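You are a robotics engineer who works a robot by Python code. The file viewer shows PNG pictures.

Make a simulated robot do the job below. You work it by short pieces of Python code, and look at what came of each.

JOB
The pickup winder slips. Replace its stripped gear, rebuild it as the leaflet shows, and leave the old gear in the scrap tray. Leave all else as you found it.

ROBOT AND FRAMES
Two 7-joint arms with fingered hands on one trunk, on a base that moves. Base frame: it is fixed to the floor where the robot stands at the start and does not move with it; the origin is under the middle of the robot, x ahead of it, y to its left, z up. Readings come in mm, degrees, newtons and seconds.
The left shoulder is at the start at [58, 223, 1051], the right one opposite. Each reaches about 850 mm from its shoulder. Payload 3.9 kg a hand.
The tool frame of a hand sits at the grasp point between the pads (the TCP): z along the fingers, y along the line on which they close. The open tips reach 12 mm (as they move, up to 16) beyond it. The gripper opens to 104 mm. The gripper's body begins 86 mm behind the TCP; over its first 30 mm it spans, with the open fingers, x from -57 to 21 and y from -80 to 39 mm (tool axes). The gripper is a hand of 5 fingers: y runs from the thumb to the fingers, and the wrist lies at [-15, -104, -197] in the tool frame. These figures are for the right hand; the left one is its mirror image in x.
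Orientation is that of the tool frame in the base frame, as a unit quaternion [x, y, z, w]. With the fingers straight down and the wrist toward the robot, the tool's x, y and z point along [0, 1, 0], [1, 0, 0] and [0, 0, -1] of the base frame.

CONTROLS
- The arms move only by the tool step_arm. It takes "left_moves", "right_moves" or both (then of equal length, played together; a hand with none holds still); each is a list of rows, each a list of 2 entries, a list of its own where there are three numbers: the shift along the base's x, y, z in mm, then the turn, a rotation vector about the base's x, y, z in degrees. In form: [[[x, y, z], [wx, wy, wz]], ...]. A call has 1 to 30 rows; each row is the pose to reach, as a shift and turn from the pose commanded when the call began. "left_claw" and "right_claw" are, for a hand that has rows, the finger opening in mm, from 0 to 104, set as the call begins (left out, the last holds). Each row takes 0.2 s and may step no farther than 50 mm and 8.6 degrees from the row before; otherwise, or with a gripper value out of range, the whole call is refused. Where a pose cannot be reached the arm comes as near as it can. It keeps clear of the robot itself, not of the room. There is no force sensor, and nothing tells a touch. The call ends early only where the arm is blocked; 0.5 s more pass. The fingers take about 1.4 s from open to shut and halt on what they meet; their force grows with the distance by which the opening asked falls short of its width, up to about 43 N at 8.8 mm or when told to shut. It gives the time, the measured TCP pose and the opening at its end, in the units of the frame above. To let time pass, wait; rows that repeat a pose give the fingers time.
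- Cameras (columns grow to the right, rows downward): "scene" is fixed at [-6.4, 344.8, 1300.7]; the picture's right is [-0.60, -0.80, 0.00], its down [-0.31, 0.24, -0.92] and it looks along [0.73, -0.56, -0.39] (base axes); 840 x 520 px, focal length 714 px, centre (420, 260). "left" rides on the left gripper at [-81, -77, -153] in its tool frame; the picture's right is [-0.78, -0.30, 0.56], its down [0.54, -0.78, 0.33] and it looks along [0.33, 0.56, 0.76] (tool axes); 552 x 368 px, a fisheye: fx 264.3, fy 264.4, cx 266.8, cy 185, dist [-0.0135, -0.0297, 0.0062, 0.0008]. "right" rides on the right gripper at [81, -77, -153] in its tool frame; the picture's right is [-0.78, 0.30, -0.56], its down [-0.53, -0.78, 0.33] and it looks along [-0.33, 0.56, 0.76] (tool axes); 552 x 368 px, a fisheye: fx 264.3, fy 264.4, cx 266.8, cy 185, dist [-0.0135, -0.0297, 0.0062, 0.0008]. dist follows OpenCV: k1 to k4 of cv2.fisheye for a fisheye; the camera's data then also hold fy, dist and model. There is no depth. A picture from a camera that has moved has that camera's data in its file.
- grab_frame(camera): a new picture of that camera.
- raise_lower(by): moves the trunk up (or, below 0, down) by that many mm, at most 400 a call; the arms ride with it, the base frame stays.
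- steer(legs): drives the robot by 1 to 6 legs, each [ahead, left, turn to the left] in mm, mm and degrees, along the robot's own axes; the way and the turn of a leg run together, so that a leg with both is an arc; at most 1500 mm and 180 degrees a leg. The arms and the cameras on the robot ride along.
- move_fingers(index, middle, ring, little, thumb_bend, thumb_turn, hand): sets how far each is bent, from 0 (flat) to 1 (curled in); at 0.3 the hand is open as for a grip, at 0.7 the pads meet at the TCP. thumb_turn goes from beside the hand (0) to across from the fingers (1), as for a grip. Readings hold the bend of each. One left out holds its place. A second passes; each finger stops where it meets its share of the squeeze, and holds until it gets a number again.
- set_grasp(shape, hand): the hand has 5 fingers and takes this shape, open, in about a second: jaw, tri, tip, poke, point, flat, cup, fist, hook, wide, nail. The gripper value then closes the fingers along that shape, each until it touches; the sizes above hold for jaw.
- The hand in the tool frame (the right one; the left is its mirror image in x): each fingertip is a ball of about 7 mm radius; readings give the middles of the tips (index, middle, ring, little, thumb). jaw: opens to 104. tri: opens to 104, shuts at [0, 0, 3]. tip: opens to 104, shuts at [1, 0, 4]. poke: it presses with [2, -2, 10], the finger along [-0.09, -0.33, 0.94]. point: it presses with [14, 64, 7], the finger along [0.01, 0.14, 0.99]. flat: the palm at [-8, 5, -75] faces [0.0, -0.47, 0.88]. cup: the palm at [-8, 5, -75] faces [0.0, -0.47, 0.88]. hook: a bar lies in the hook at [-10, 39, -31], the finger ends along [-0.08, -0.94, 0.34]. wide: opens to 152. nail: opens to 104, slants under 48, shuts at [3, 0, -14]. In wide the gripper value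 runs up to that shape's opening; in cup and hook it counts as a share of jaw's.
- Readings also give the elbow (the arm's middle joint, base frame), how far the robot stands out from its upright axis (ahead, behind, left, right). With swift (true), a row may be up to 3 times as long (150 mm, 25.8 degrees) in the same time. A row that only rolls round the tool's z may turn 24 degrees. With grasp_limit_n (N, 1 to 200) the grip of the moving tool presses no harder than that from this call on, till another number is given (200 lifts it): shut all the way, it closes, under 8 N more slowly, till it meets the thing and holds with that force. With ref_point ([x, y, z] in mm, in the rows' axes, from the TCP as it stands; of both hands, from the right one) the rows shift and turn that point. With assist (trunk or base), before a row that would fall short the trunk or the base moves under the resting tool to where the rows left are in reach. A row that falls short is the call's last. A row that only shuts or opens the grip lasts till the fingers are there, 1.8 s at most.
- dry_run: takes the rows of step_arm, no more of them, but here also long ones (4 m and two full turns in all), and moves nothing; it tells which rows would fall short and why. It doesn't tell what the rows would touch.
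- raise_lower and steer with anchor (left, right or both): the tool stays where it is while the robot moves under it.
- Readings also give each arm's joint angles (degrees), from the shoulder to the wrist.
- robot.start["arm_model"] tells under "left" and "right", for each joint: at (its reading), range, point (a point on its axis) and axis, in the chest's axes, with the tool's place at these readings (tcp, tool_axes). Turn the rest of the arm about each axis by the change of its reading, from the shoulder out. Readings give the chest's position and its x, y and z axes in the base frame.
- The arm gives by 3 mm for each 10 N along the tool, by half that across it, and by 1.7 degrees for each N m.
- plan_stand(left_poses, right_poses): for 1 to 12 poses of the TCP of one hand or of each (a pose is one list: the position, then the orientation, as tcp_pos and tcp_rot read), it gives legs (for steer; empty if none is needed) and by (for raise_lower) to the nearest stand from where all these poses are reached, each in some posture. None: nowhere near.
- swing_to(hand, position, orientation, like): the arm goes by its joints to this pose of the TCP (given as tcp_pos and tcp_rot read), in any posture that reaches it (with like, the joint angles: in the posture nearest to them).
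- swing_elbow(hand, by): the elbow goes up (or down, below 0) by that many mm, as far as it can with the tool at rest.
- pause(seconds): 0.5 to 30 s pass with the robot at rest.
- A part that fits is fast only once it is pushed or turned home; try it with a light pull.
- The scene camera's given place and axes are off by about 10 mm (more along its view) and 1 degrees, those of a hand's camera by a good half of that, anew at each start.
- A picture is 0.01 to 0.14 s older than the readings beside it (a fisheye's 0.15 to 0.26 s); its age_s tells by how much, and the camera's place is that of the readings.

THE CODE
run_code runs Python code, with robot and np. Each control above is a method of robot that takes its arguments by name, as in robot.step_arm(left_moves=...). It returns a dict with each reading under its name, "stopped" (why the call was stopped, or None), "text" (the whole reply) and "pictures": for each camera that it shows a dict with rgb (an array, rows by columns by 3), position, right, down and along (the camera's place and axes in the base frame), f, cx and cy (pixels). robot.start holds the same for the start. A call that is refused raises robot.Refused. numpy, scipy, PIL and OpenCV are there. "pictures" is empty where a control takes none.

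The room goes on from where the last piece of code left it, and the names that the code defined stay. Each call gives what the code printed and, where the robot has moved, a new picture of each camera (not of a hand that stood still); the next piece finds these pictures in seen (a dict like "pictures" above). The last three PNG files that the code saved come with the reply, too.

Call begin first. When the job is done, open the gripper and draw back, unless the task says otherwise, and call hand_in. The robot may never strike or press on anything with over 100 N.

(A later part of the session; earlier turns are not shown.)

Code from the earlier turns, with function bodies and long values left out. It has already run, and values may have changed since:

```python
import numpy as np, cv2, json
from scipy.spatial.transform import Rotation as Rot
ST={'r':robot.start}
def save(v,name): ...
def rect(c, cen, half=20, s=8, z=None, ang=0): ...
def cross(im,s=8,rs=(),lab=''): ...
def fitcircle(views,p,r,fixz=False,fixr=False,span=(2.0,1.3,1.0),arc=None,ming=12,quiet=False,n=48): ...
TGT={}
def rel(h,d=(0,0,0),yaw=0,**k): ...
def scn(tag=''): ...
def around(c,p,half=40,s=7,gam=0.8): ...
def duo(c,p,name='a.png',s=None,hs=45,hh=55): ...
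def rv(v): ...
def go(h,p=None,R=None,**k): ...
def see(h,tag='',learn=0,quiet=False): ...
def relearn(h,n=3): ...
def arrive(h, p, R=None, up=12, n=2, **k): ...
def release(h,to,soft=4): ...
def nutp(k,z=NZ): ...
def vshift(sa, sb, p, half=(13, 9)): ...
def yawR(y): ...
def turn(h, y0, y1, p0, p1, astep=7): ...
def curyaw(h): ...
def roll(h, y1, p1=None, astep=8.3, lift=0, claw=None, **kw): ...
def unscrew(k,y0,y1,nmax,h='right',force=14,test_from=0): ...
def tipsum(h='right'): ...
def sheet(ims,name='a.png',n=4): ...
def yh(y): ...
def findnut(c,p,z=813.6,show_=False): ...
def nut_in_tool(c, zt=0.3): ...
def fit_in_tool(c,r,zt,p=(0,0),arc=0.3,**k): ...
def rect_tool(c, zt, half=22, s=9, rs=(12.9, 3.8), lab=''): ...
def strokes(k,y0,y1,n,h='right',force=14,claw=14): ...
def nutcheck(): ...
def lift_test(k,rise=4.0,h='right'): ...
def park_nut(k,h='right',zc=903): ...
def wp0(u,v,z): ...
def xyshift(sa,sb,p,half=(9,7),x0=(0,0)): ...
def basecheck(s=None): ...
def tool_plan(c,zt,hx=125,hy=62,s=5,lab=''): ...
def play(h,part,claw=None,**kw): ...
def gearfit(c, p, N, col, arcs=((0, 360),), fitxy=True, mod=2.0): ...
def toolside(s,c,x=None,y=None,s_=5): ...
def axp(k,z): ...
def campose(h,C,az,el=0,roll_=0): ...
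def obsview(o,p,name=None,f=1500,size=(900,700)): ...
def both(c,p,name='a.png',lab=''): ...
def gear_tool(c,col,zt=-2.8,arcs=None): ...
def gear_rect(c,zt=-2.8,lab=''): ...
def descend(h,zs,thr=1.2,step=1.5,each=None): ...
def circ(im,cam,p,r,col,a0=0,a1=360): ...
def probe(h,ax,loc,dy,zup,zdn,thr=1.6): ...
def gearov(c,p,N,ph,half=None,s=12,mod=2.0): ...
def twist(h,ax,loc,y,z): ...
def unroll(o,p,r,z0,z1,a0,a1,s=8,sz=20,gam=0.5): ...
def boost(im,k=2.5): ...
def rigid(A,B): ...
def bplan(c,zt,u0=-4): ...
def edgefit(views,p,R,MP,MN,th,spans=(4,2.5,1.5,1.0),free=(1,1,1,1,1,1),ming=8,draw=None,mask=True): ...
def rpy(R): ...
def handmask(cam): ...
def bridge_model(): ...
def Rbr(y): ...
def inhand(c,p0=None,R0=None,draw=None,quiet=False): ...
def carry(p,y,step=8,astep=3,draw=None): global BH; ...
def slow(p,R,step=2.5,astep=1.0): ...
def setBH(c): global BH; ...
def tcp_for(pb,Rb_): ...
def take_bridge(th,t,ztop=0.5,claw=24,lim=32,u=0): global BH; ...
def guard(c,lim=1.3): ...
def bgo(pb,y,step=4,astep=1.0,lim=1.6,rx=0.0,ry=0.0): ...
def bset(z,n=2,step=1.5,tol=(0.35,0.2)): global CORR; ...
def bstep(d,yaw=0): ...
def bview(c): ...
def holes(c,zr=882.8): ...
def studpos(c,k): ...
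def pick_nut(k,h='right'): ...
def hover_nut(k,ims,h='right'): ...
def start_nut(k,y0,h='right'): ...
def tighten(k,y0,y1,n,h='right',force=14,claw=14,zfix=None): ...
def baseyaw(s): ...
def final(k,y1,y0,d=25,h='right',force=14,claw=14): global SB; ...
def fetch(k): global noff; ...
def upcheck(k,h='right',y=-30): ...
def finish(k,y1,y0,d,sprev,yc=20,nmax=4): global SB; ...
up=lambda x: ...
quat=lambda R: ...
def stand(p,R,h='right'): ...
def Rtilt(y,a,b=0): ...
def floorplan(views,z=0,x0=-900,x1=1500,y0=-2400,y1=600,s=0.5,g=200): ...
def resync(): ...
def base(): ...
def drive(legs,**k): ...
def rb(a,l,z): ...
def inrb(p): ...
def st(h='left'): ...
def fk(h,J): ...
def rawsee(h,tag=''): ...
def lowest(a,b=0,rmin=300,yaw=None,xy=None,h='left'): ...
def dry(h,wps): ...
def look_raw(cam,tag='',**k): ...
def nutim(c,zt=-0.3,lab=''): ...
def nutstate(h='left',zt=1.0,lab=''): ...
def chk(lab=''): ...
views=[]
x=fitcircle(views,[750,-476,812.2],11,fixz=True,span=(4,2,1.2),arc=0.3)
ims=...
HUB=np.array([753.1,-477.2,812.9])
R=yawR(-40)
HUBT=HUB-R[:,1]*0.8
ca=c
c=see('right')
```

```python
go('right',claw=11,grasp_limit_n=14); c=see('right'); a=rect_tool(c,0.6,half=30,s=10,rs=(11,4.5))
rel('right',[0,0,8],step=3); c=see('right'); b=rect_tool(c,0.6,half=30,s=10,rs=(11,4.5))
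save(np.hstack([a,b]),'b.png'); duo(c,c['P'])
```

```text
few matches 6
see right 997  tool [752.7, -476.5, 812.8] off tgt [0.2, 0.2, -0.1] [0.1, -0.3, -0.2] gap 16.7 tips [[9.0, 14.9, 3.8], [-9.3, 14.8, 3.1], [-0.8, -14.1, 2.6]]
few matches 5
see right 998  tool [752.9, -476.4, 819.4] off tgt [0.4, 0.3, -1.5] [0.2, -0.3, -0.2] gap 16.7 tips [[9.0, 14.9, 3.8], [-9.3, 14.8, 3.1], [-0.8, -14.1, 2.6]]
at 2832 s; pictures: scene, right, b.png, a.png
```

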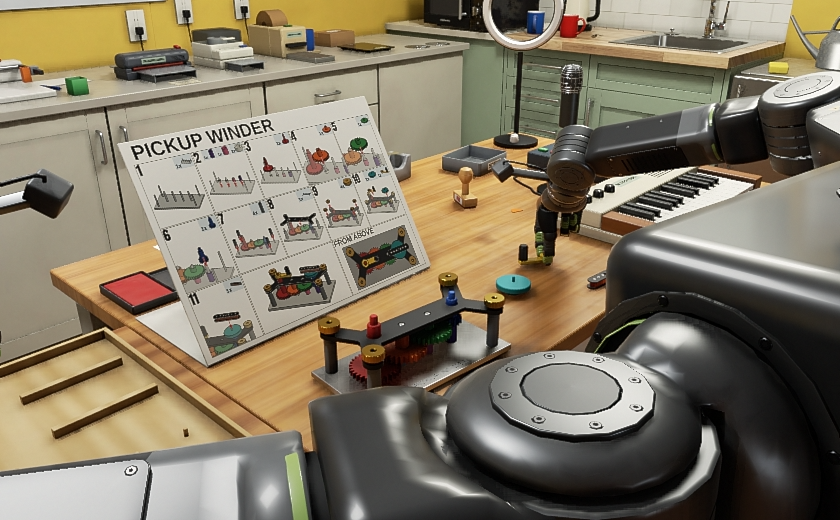

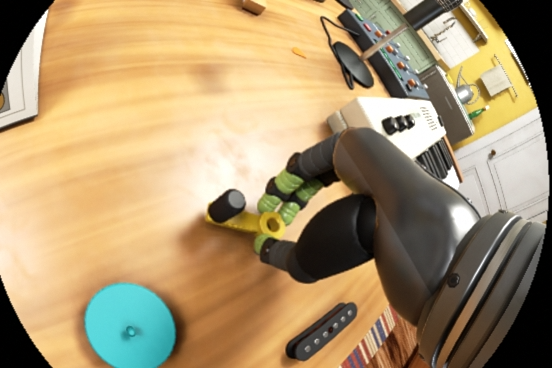

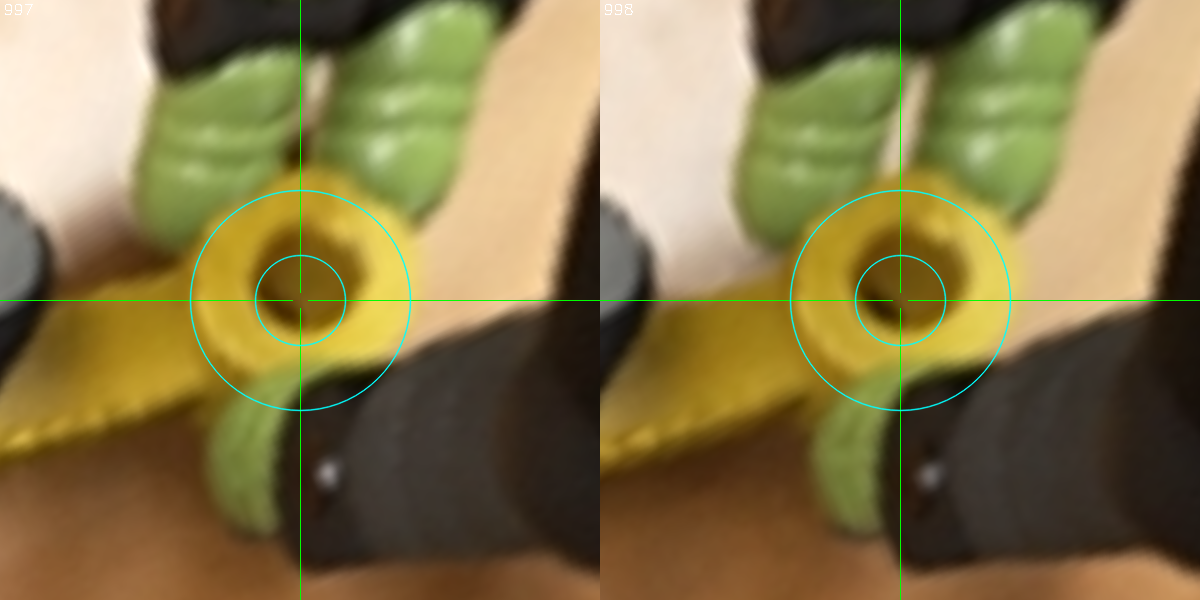

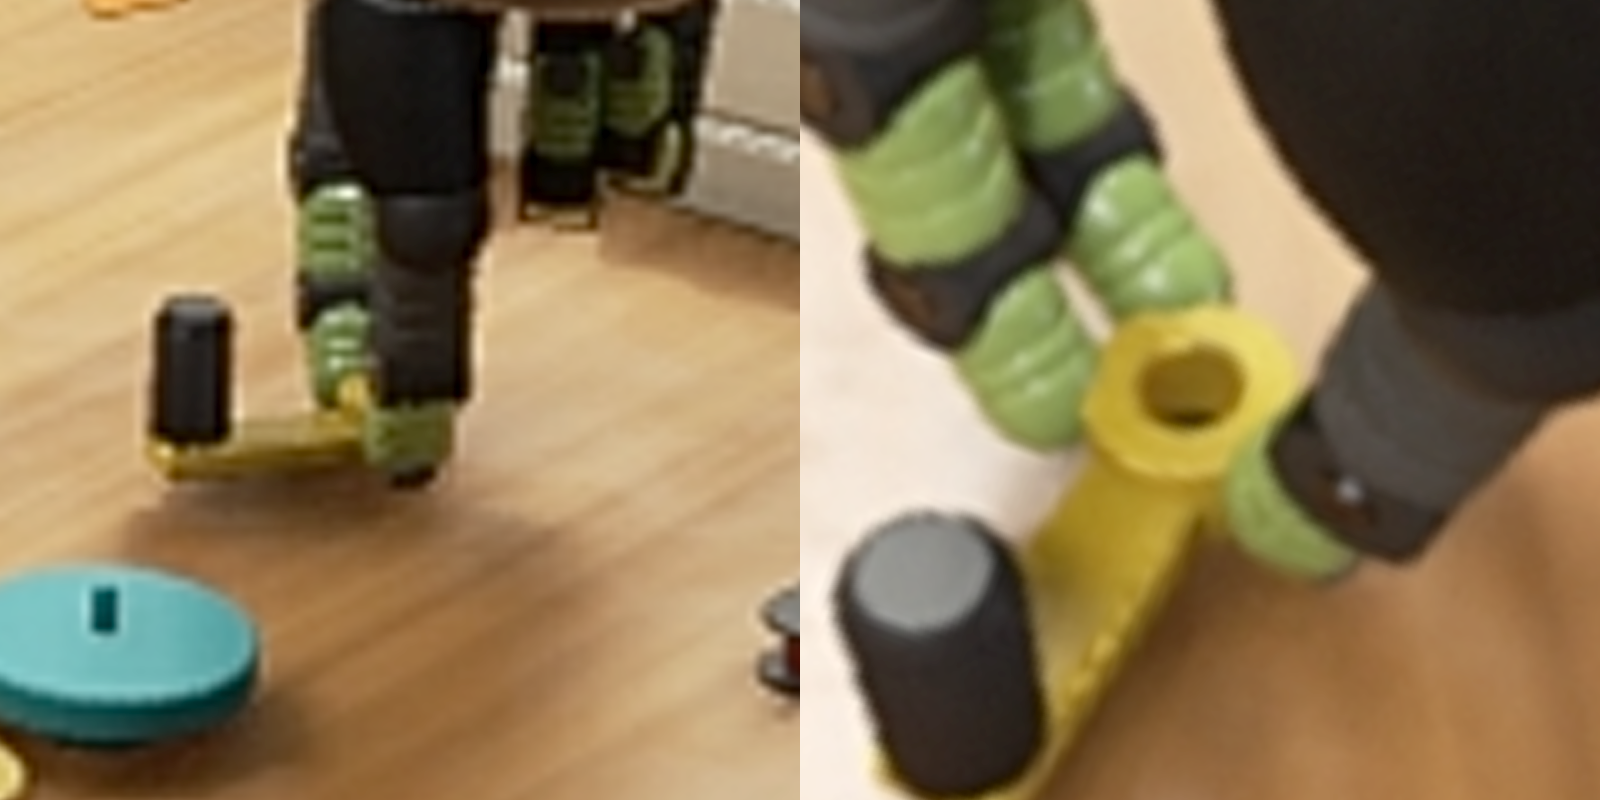

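```python
def held(h,g0,tol=2.0,zt=0.6,half=30,rs=(11,4.5),s=7):
    c=see(h); g=ST['r'][h+'_finger_gap']; assert abs(g-g0)<tol, ('GAP CHANGED',g); return c,rect_tool(c,zt,half=half,s=s,rs=rs)
ims=[]
wps=[([752,-476,860],-40),([720,-380,915],-30),([680,-240,925],-15),([640,-100,925],0)]
print(dry('right',[(p,yawR(y)) for p,y in wps]))
for p,y in wps:
    go('right',p,yawR(y),step=6,astep=1); c,im=held('right',16.7); ims.append(im)
sheet(ims,'b.png'); duo(c,c['P']); st('right')
```

```text
every row is in reach
see right 1000  tool [752.5, -474.8, 859.3] off tgt [0.5, 1.2, -0.7] [0.1, -0.3, -0.2] gap 16.0 tips [[8.9, 13.9, 3.8], [-9.2, 12.9, 2.9], [-0.8, -14.1, 2.6]]
see right 1001  tool [719.7, -379.6, 914.7] off tgt [-0.3, 0.4, -0.3] [-0.0, -0.1, -0.4] gap 17.7 tips [[8.9, 13.9, 3.8], [-9.2, 12.9, 2.9], [-0.7, -15.1, 2.3]]
see right 1002  tool [680.3, -239.7, 923.8] off tgt [0.3, 0.3, -1.2] [0.1, -0.1, -0.2] gap 16.6 tips [[8.9, 13.9, 3.8], [-9.2, 12.9, 2.9], [1.4, -15.1, 2.9]]
see right 1003  tool [640.7, -99.6, 923.1] off tgt [0.7, 0.4, -1.9] [-0.0, -0.1, -0.3] gap 17.0 tips [[8.9, 13.9, 3.8], [-9.2, 12.9, 2.9], [-0.2, -14.7, 2.2]]
tcp [551. -52. 924.] elbow [ 335. -348. 1163.] chest [   1.    2. 1108.] J [108, 26, -102, 101, 62, -73, 82] [-223.0, 169.0] [624.0, 405.0, 590.0, 412.0]
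at 2852 s; pictures: scene, right, b.png, a.png
```

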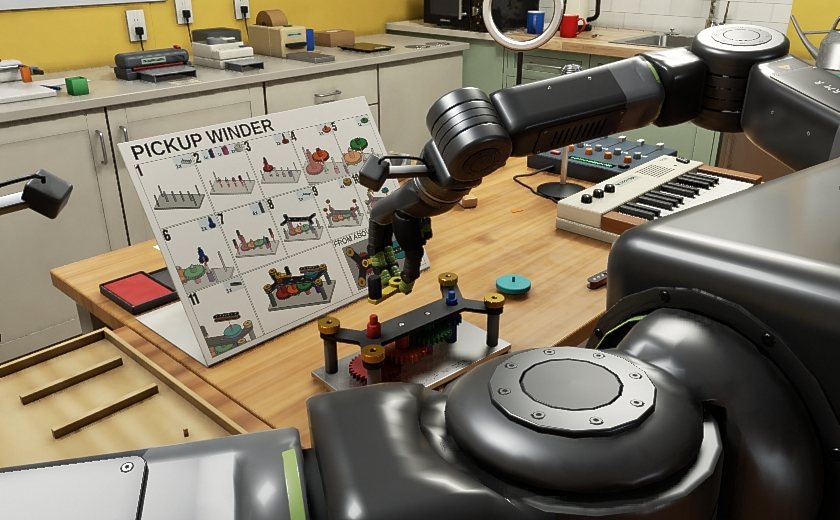

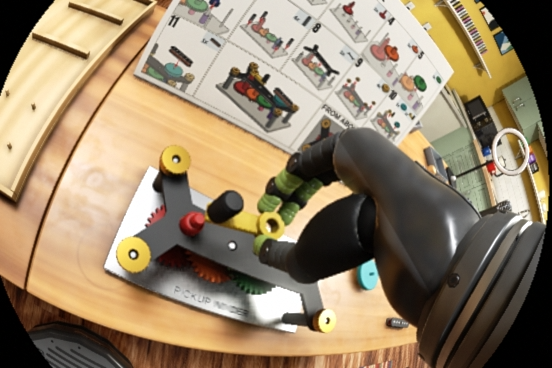

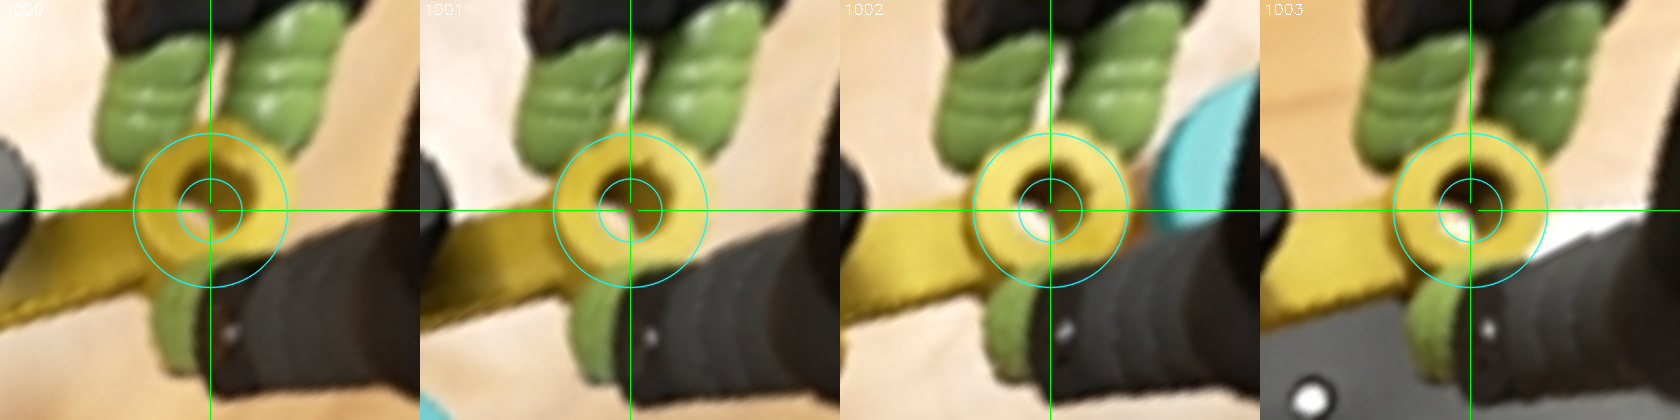

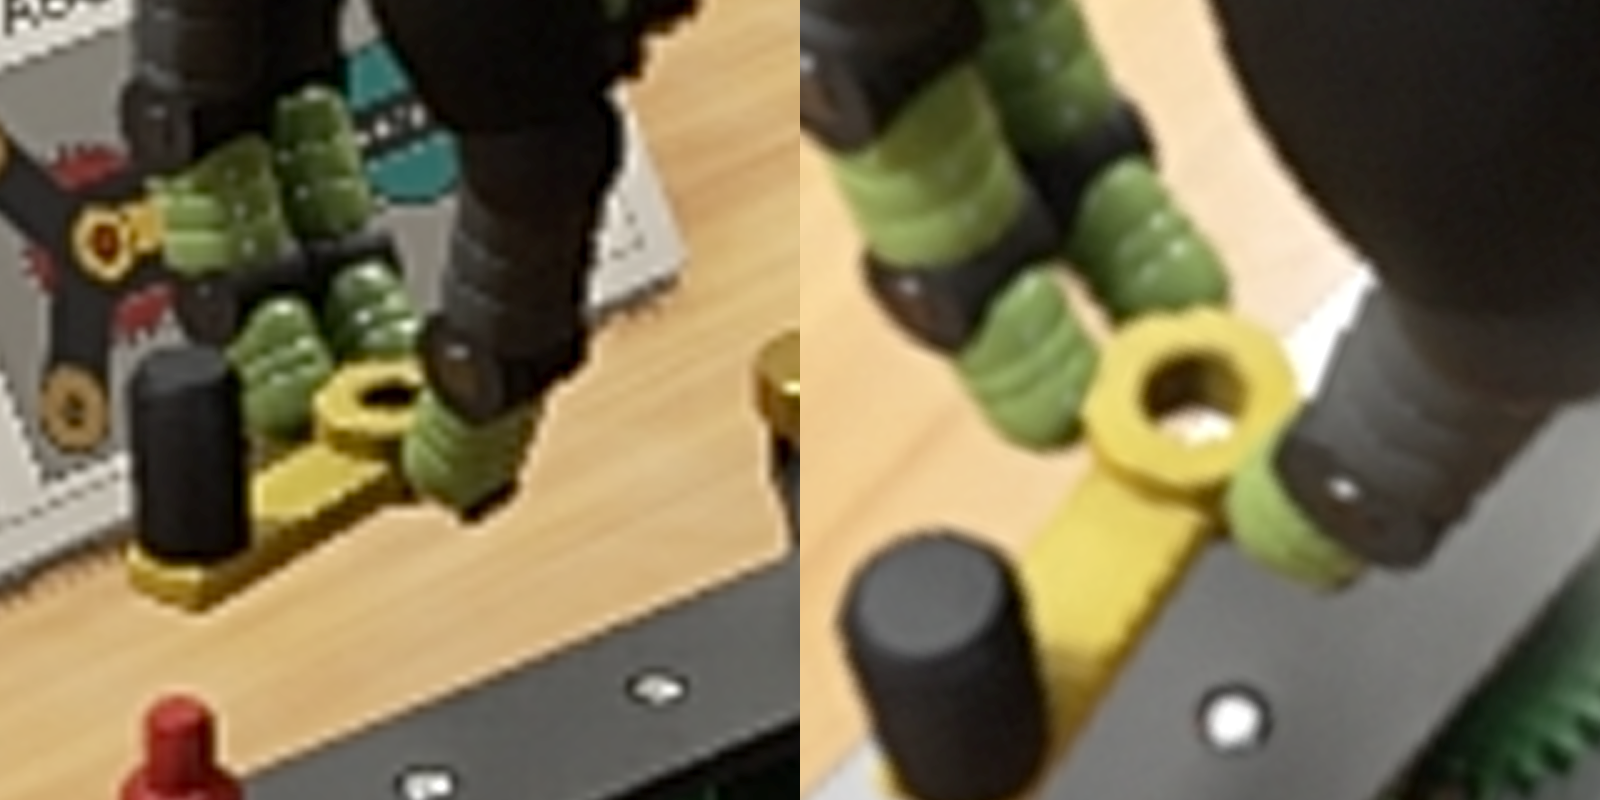

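```python
R=yawR(15); INH=np.array([-0.8,1.8,0.6])
def tcp_for(p,R,inh): return np.array(p,float)-R@inh
print(dry('right',[(tcp_for([630.2,-55.8,920],R,INH),R),(tcp_for([630.2,-55.8,890],R,INH),R)]))
go('right',tcp_for([630.2,-55.8,922],R,INH),R,step=5,astep=1); c,im=held('right',16.7)
for z in [917,913,910.5]:
    c=see('right',learn=0.6,quiet=True); go('right',tcp_for([630.2,-55.8,z],R,INH),step=3)
c,im=held('right',16.7,s=12); st('right')
x=fit_in_tool(c,5.4,0.6,p=(-0.8,1.8),arc=None,fixr=False,span=(1.5,1.0)); print(x)
x=fit_in_tool(c,11,0.6,p=(-0.8,1.8),arc=None,fixr=False,span=(1.5,1.0)); print(x)
save(im,'b.png'); duo(c,[630.2,-55.8,900],hs=32,hh=40)
```

```text
every row is in reach
see right 1005  tool [628.5, -54.8, 921.3] off tgt [0.2, 0.7, -1.3] [0.0, 0.0, 0.1] gap 17.0 tips [[8.9, 13.9, 3.8], [-9.2, 12.9, 2.9], [-0.2, -14.7, 2.2]]
see right 1009  tool [628.2, -54.9, 910.7] off tgt [-0.0, 0.6, -0.4] [-0.0, 0.0, 0.1] gap 17.0 tips [[8.9, 13.9, 3.8], [-9.2, 12.9, 2.9], [-0.2, -14.7, 2.2]]
tcp [538.  -6. 910.] elbow [ 341. -332. 1175.] chest [   1.    2. 1109.] J [110, 22, -107, 100, 65, -61, 73] [-223.0, 169.0] [624.0, 405.0, 590.0, 394.0]
[-0.4  1.5  0.6  5.6]
[-0.3  1.5  0.6 11. ]
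at 2860 s; pictures: scene, right, b.png, a.png
```

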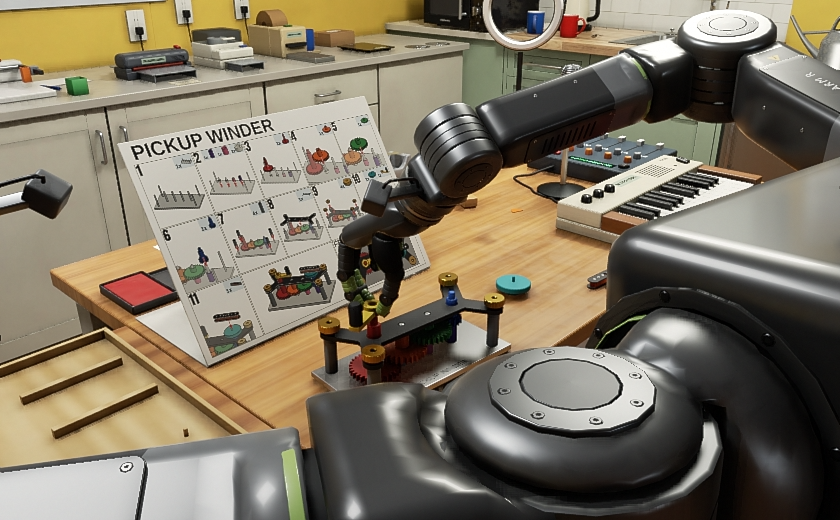

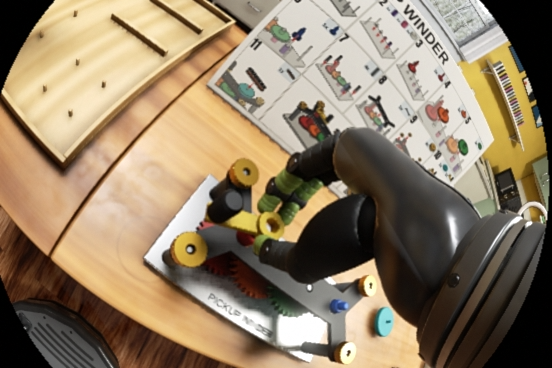

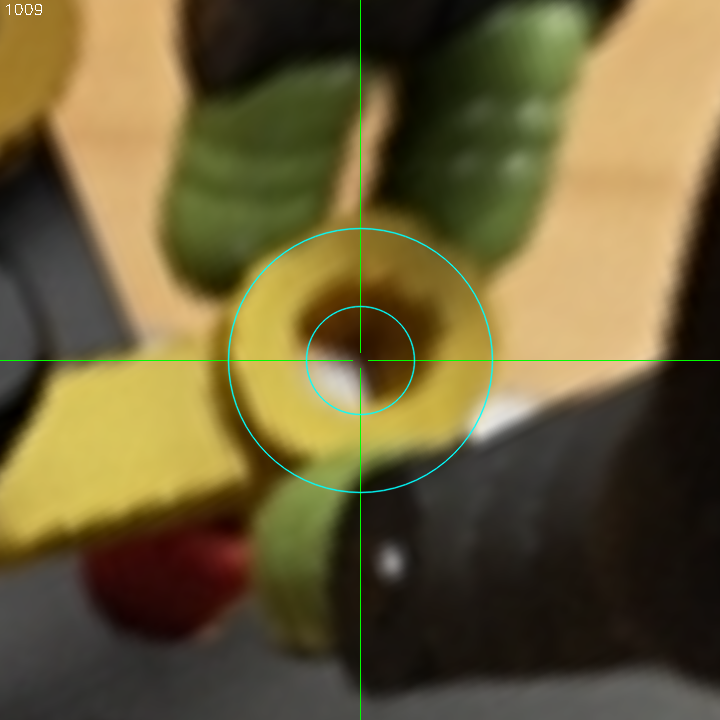

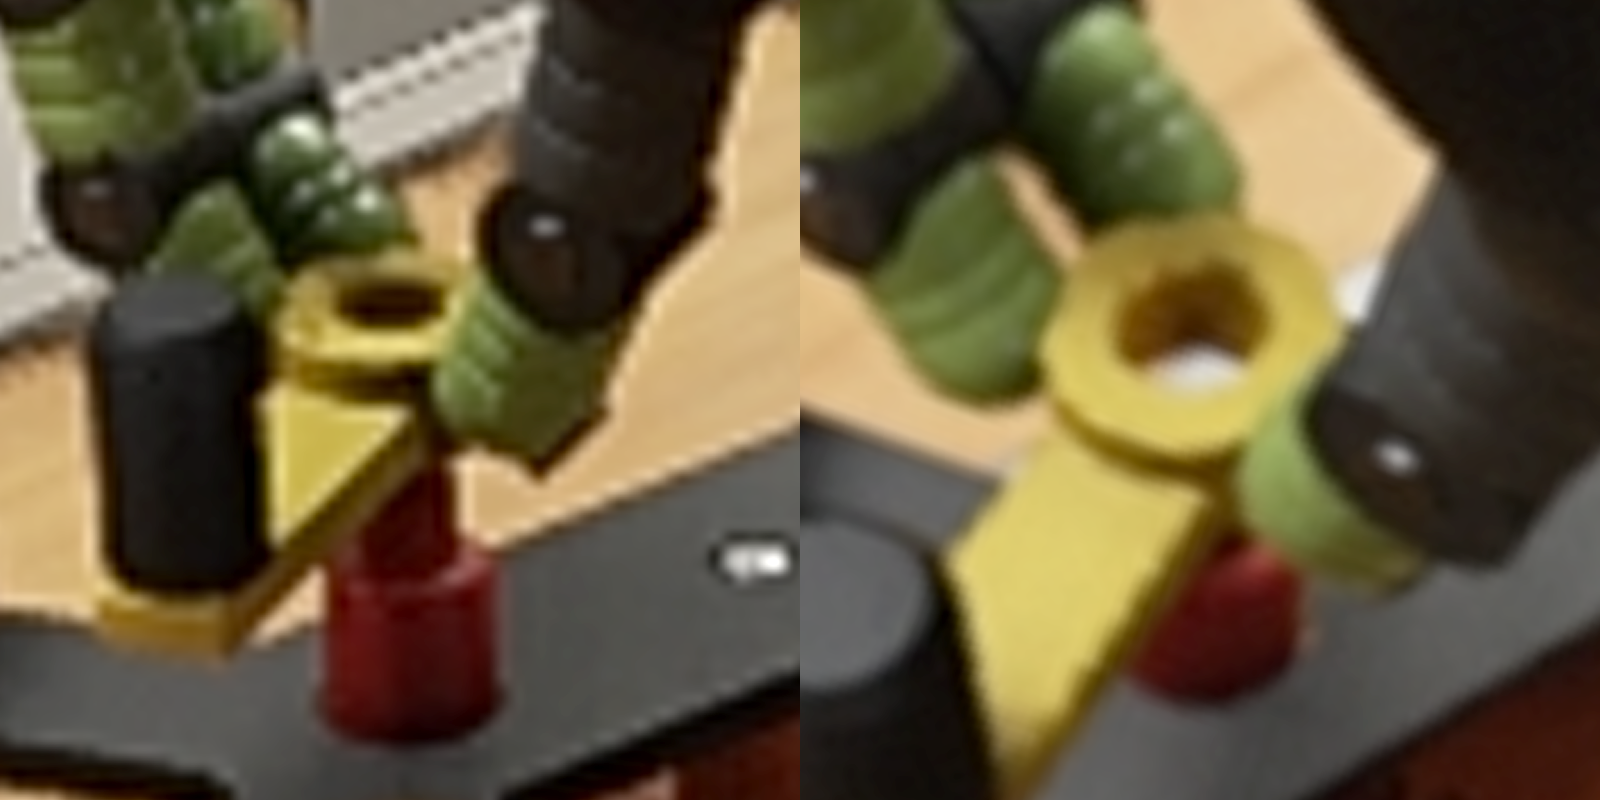

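```python
INH=np.array([-0.4,1.5,0.6])
c=see('right',learn=0.6,quiet=True); go('right',tcp_for([630.2,-55.8,908.5],R,INH),step=3)
ims=[]
o,c=descend('right',[907,905,903,901,899,897.5],thr=1.0,step=2,each=lambda c:ims.append(rect_tool(c,0.6,half=20,s=9,rs=(11,4.5))))
c,im=held('right',16.7,s=12)
sheet(ims,'b.png',n=3); duo(c,[630.2,-55.8,895],hs=32,hh=40)
```

```text
z 907: [0.7, -0.2, -0.2]; z 905: [0.4, -0.4, 0.1]; z 903: [-0.3, -0.3, -0.3]; z 901: [0.2, -0.2, -0.5]; z 899: [0.7, -0.0, 0.3]; z 897.5: [0.8, -0.5, -0.4]; 
see right 1018  tool [629.3, -56.2, 897.1] off tgt [0.7, -0.4, -0.4] [-0.0, 0.0, 0.1] gap 15.4 tips [[9.6, 14.9, 4.4], [-8.5, 15.4, 3.6], [-0.1, -14.1, 2.2]]
at 2868 s; pictures: scene, right, b.png, a.png
```

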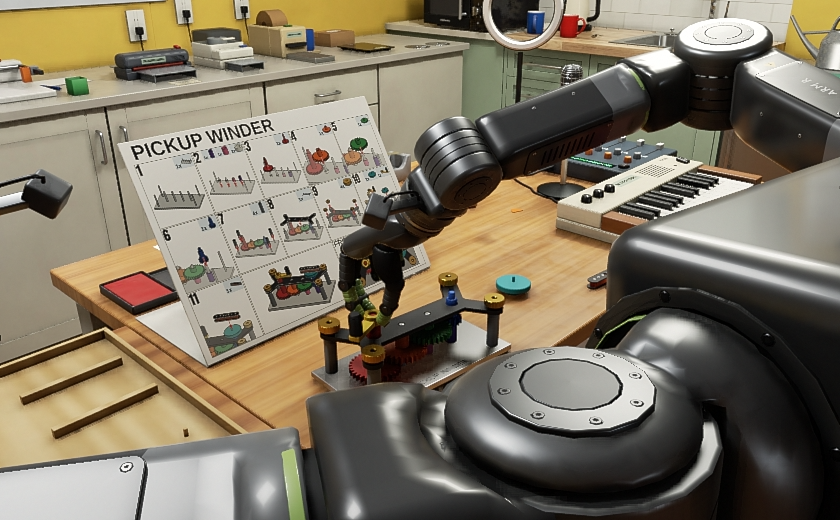

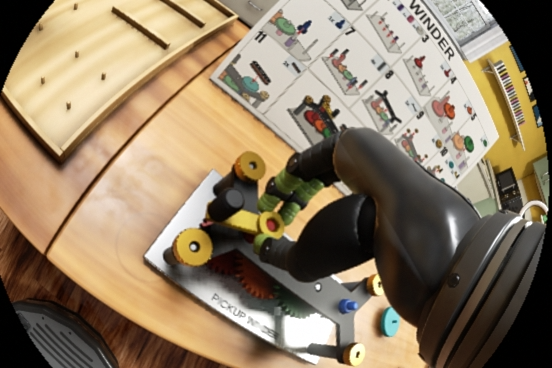

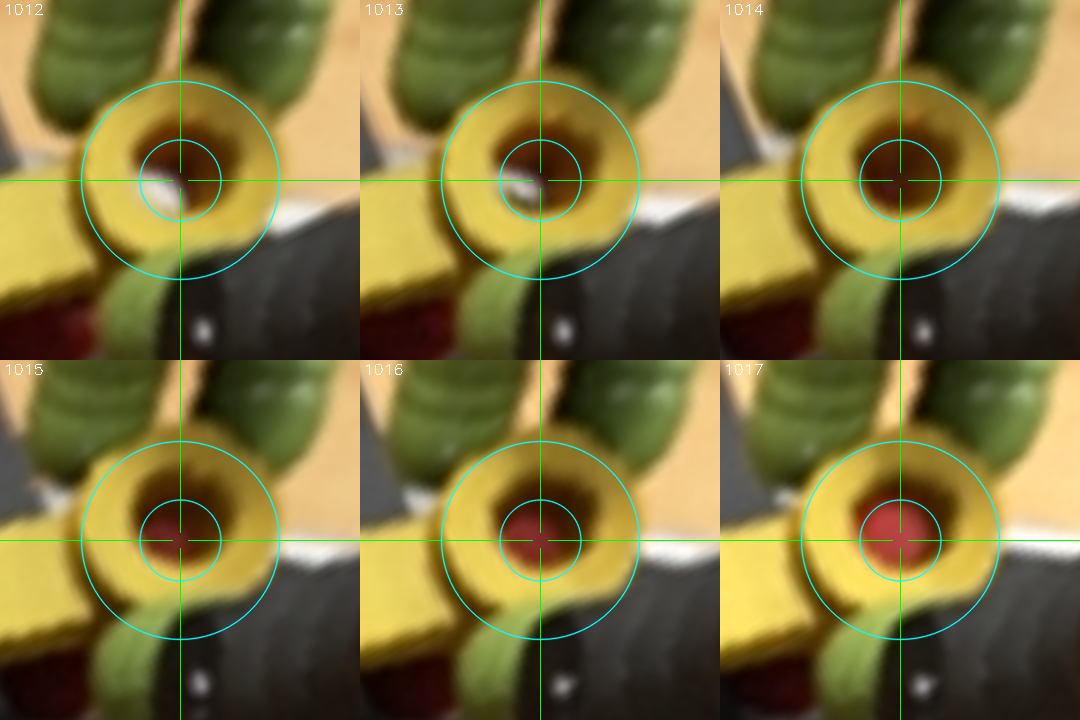

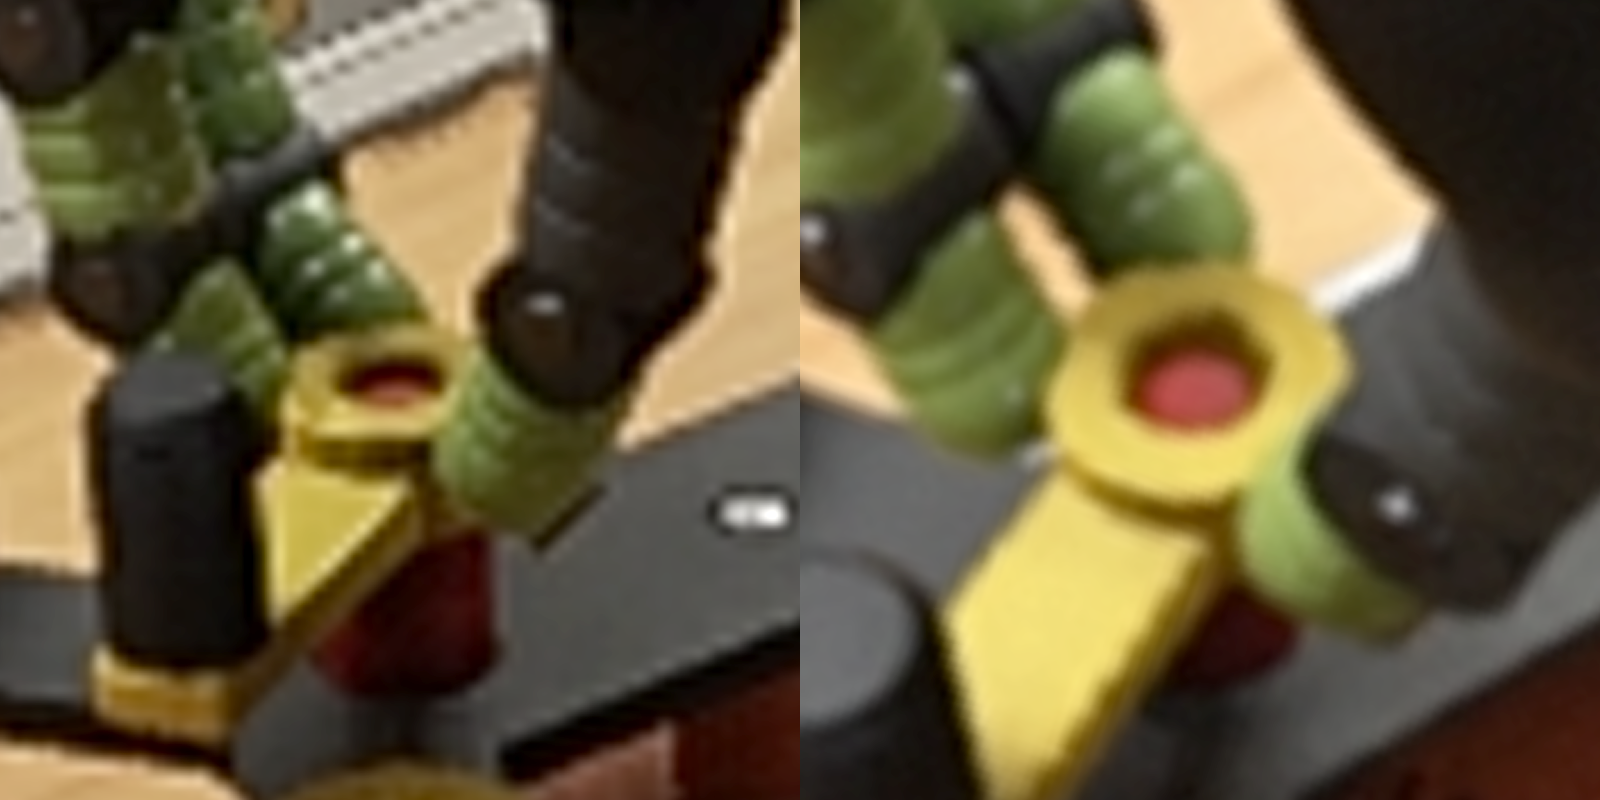

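```python
ims=[]
def each(c):
    x=fit_in_tool(c,11,0.6,p=(-0.4,1.5),arc=None,span=(2.0,1.0)); print('hub',np.round(x[:2],1).tolist(),'gap',ST['r']['right_finger_gap'],'P',np.round(c['P'],1).tolist()); ims.append(rect_tool(c,0.6,half=20,s=9,rs=(11,4.5)))
o,c=descend('right',[896,894.7,893.5,892.3,891.2],thr=3.6,step=1.5,each=each)
sheet(ims,'b.png',n=3); duo(c,[630.2,-55.8,895],hs=32,hh=40)
```

```text
z 896: [0.1, -0.2, -0.2]; hub [-0.4, 1.9] gap 15.8 P [628.7, -56.0, 895.8]
z 894.7: [0.5, -0.3, 0.3]; hub [-0.7, 1.4] gap 15.9 P [629.2, -56.1, 895.0]
z 893.5: [0.8, -0.2, 1.3]; hub [-1.1, 1.9] gap 16.4 P [629.4, -56.0, 894.8]
z 892.3: [0.2, -0.1, 2.0]; hub [-1.2, 2.4] gap 16.3 P [628.8, -55.9, 894.3]
z 891.2: [0.6, 0.1, 2.7]; hub [-1.4, 2.6] gap 16.4 P [629.3, -55.7, 893.9]
at 2874 s; pictures: scene, right, b.png, a.png
```

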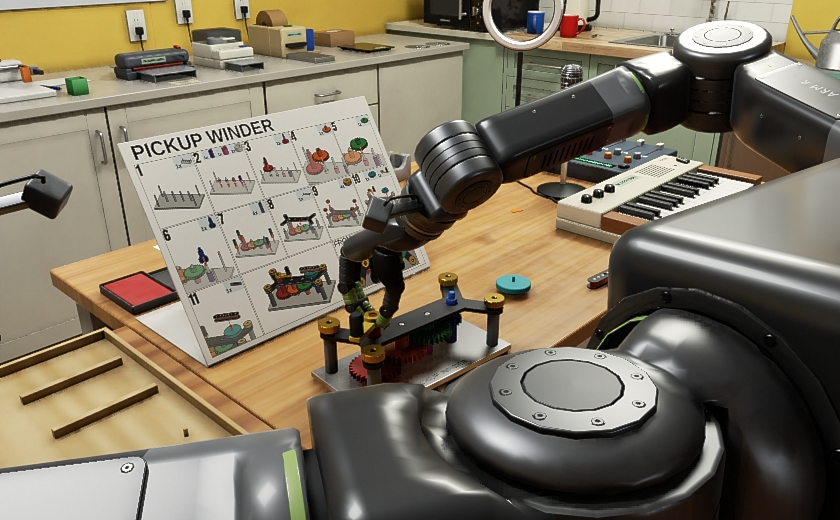

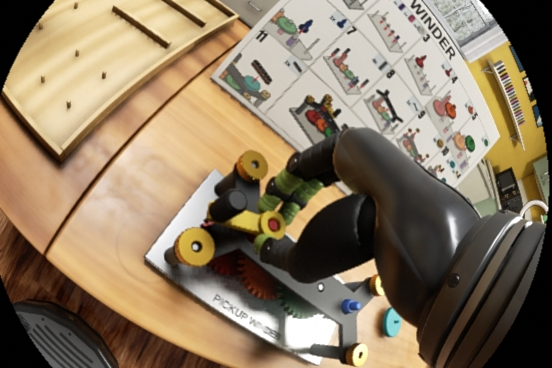

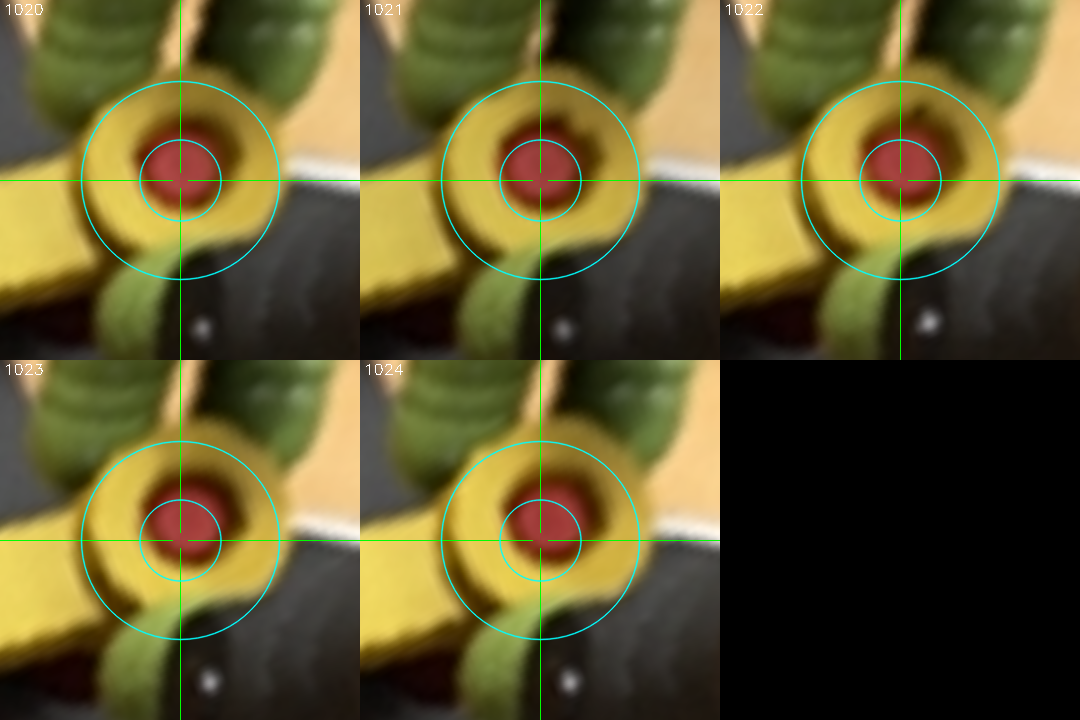

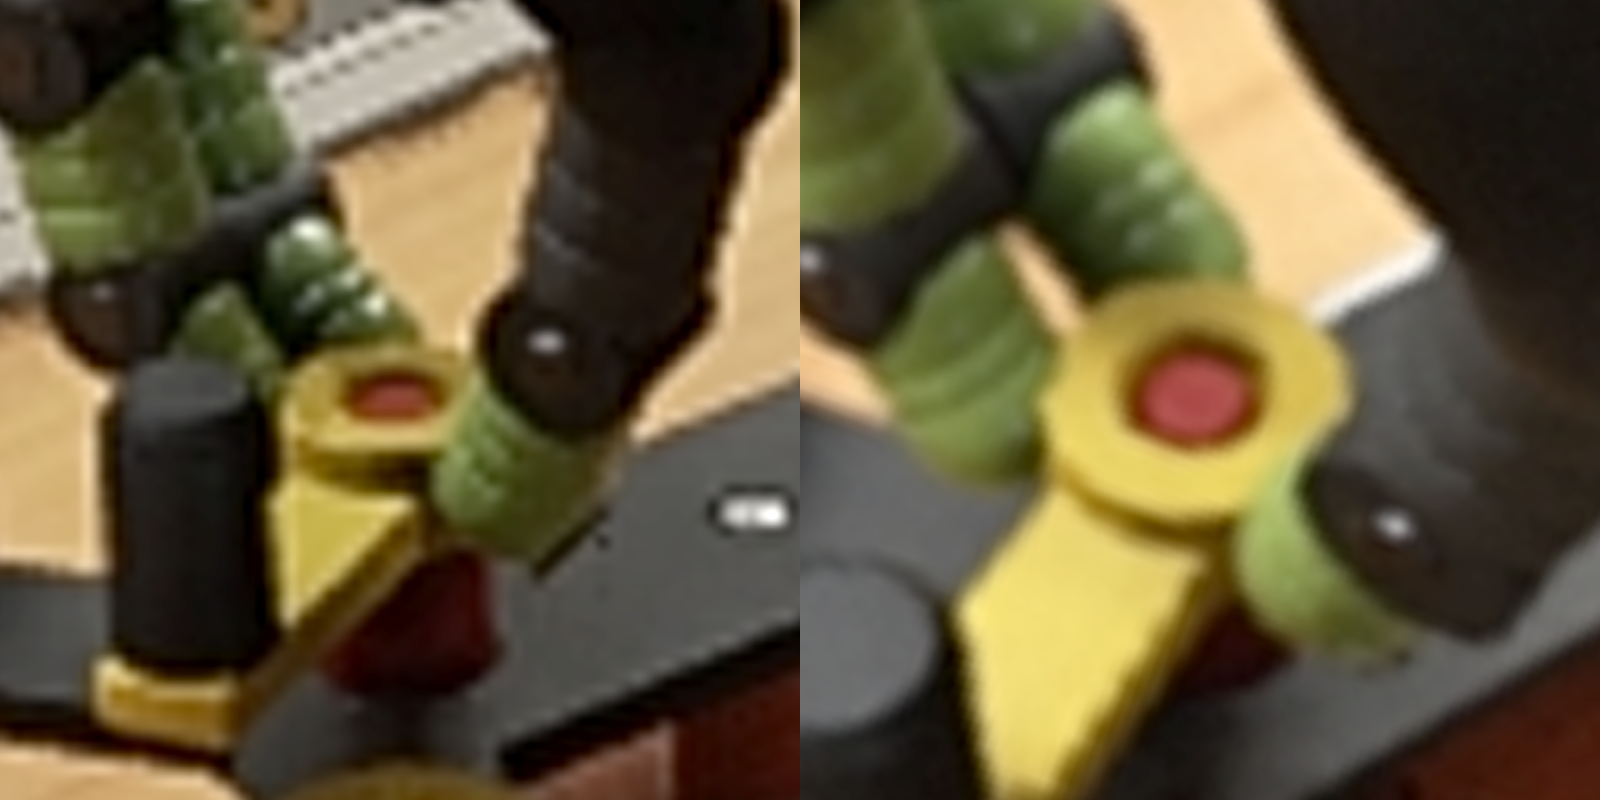

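```python
ims=[]; sims=[]
for z in [894.5,896.5,898,899.5]:
    go('right',np.r_[TGT['right'][0][:2],z],step=1.5); c=see('right',quiet=True); print(z,end=' '); each(c); sims.append(around(scn(),[630.2,-55.8,885],30,6)[:360,:360])
print([i.shape for i in ims+sims])
sheet(ims+sims,'b.png',n=4)
```

```text
894.5 hub [-0.9, 1.8] gap 16.4 P [629.2, -56.4, 894.9]
896.5 hub [-0.3, 1.5] gap 16.1 P [629.1, -56.4, 896.2]
898 hub [-0.2, 1.4] gap 15.1 P [628.8, -55.7, 898.1]
899.5 hub [-0.5, 1.4] gap 15.9 P [628.7, -56.5, 899.0]
[(360, 360, 3), (360, 360, 3), (360, 360, 3), (360, 360, 3), (360, 360, 3), (360, 360, 3), (360, 360, 3), (360, 360, 3)]
at 2879 s; pictures: scene, right, b.png
```

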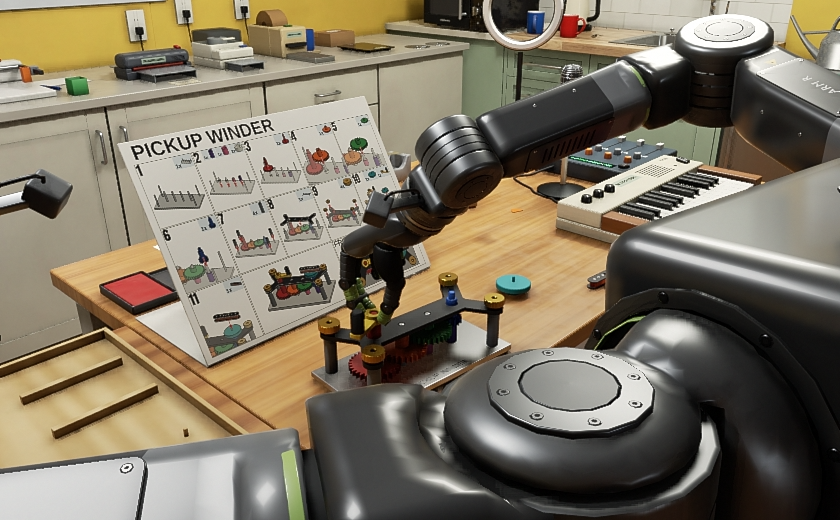

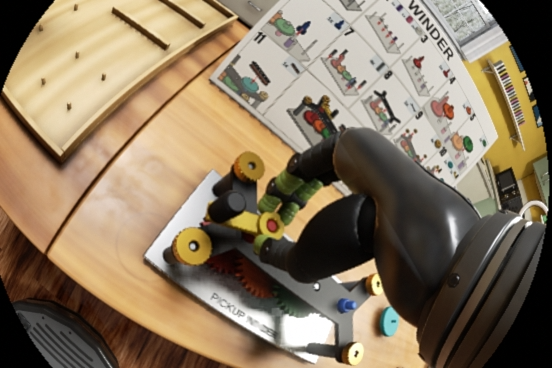

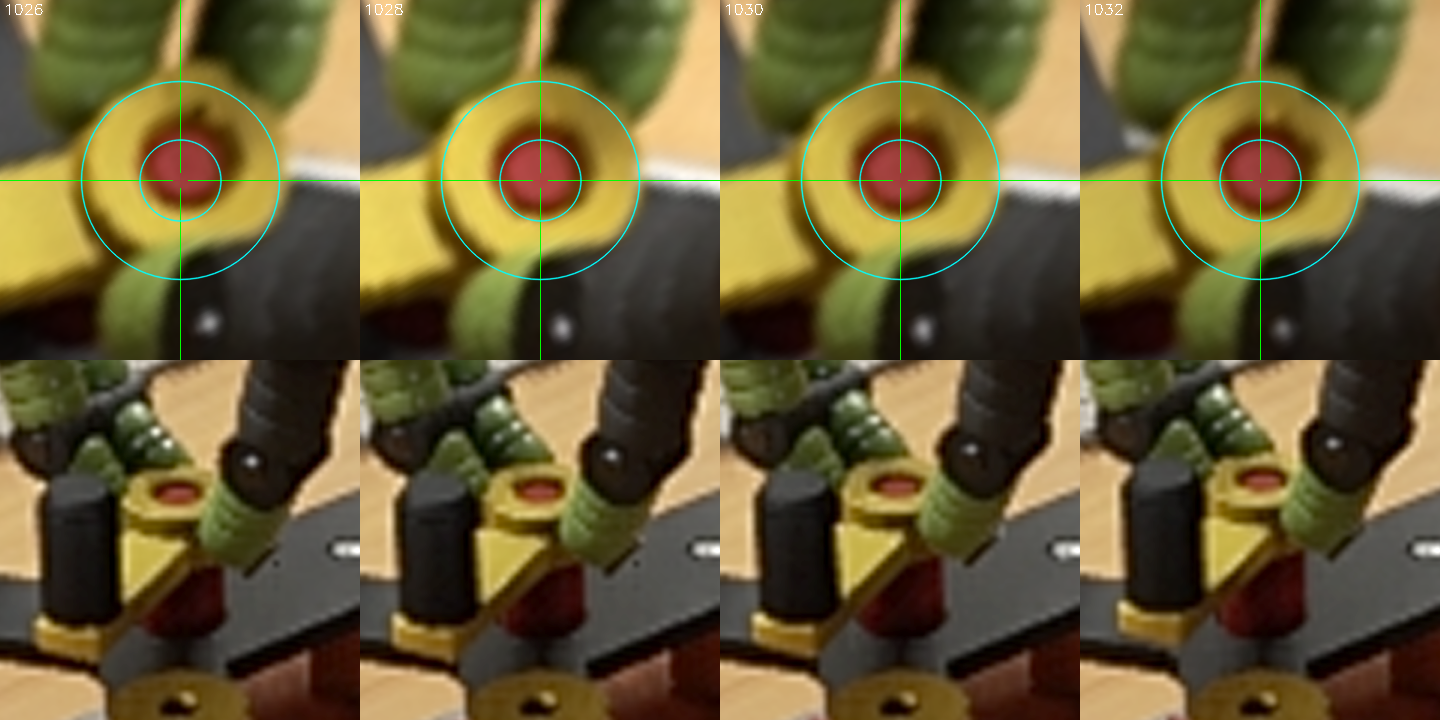

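```python
xy=TGT['right'][0][:2]
go('right',np.r_[xy,892],step=1.5); c=see('right',quiet=True); each(c)
go('right',np.r_[xy,895.6],step=1.5); c=see('right',quiet=True); each(c)
print(dry('right',[(tcp_for([630.2,-55.8,895],yawR(y),INH),yawR(y)) for y in (30,50,70,90)]))
ims=[]; SB=scn()
def gv(c): return obsview(c,[640,-150,845],f=1100,size=(600,500))
ims.append(gv(c))
for y in [17,19,21,23,25]:
    roll('right',y,tcp_for([630.2,-55.8,895],yawR(y),INH),astep=1); c=see('right',quiet=True); e=np.degrees(Rot.from_matrix(c['R']@TGT['right'][1].T).as_rotvec()); print(y,np.round(e,2),np.round(c['P']-TGT['right'][0],1),ST['r']['right_finger_gap']); ims.append(gv(c))
sheet(ims,'b.png',n=3)
```

```text
hub [-1.3, 2.2] gap 16.7 P [629.6, -55.7, 893.9]
hub [-0.7, 1.5] gap 16.6 P [628.6, -56.3, 895.1]
every row is in reach
17 [-0.   0.1 -0.2] [ 0.5 -0.  -0.4] 16.6
19 [ 0.1 -0.  -0.3] [ 0.4 -0.1 -0.2] 16.2
21 [-0.1  0.1 -0.6] [ 0.2 -0.4  0. ] 16.2
23 [ 0.   0.1 -0.1] [ 0.6 -0.2 -0.4] 16.2
25 [ 0.   0.1 -0.3] [ 0.8 -0.6 -0.5] 16.2
at 2889 s; pictures: scene, right, b.png
```

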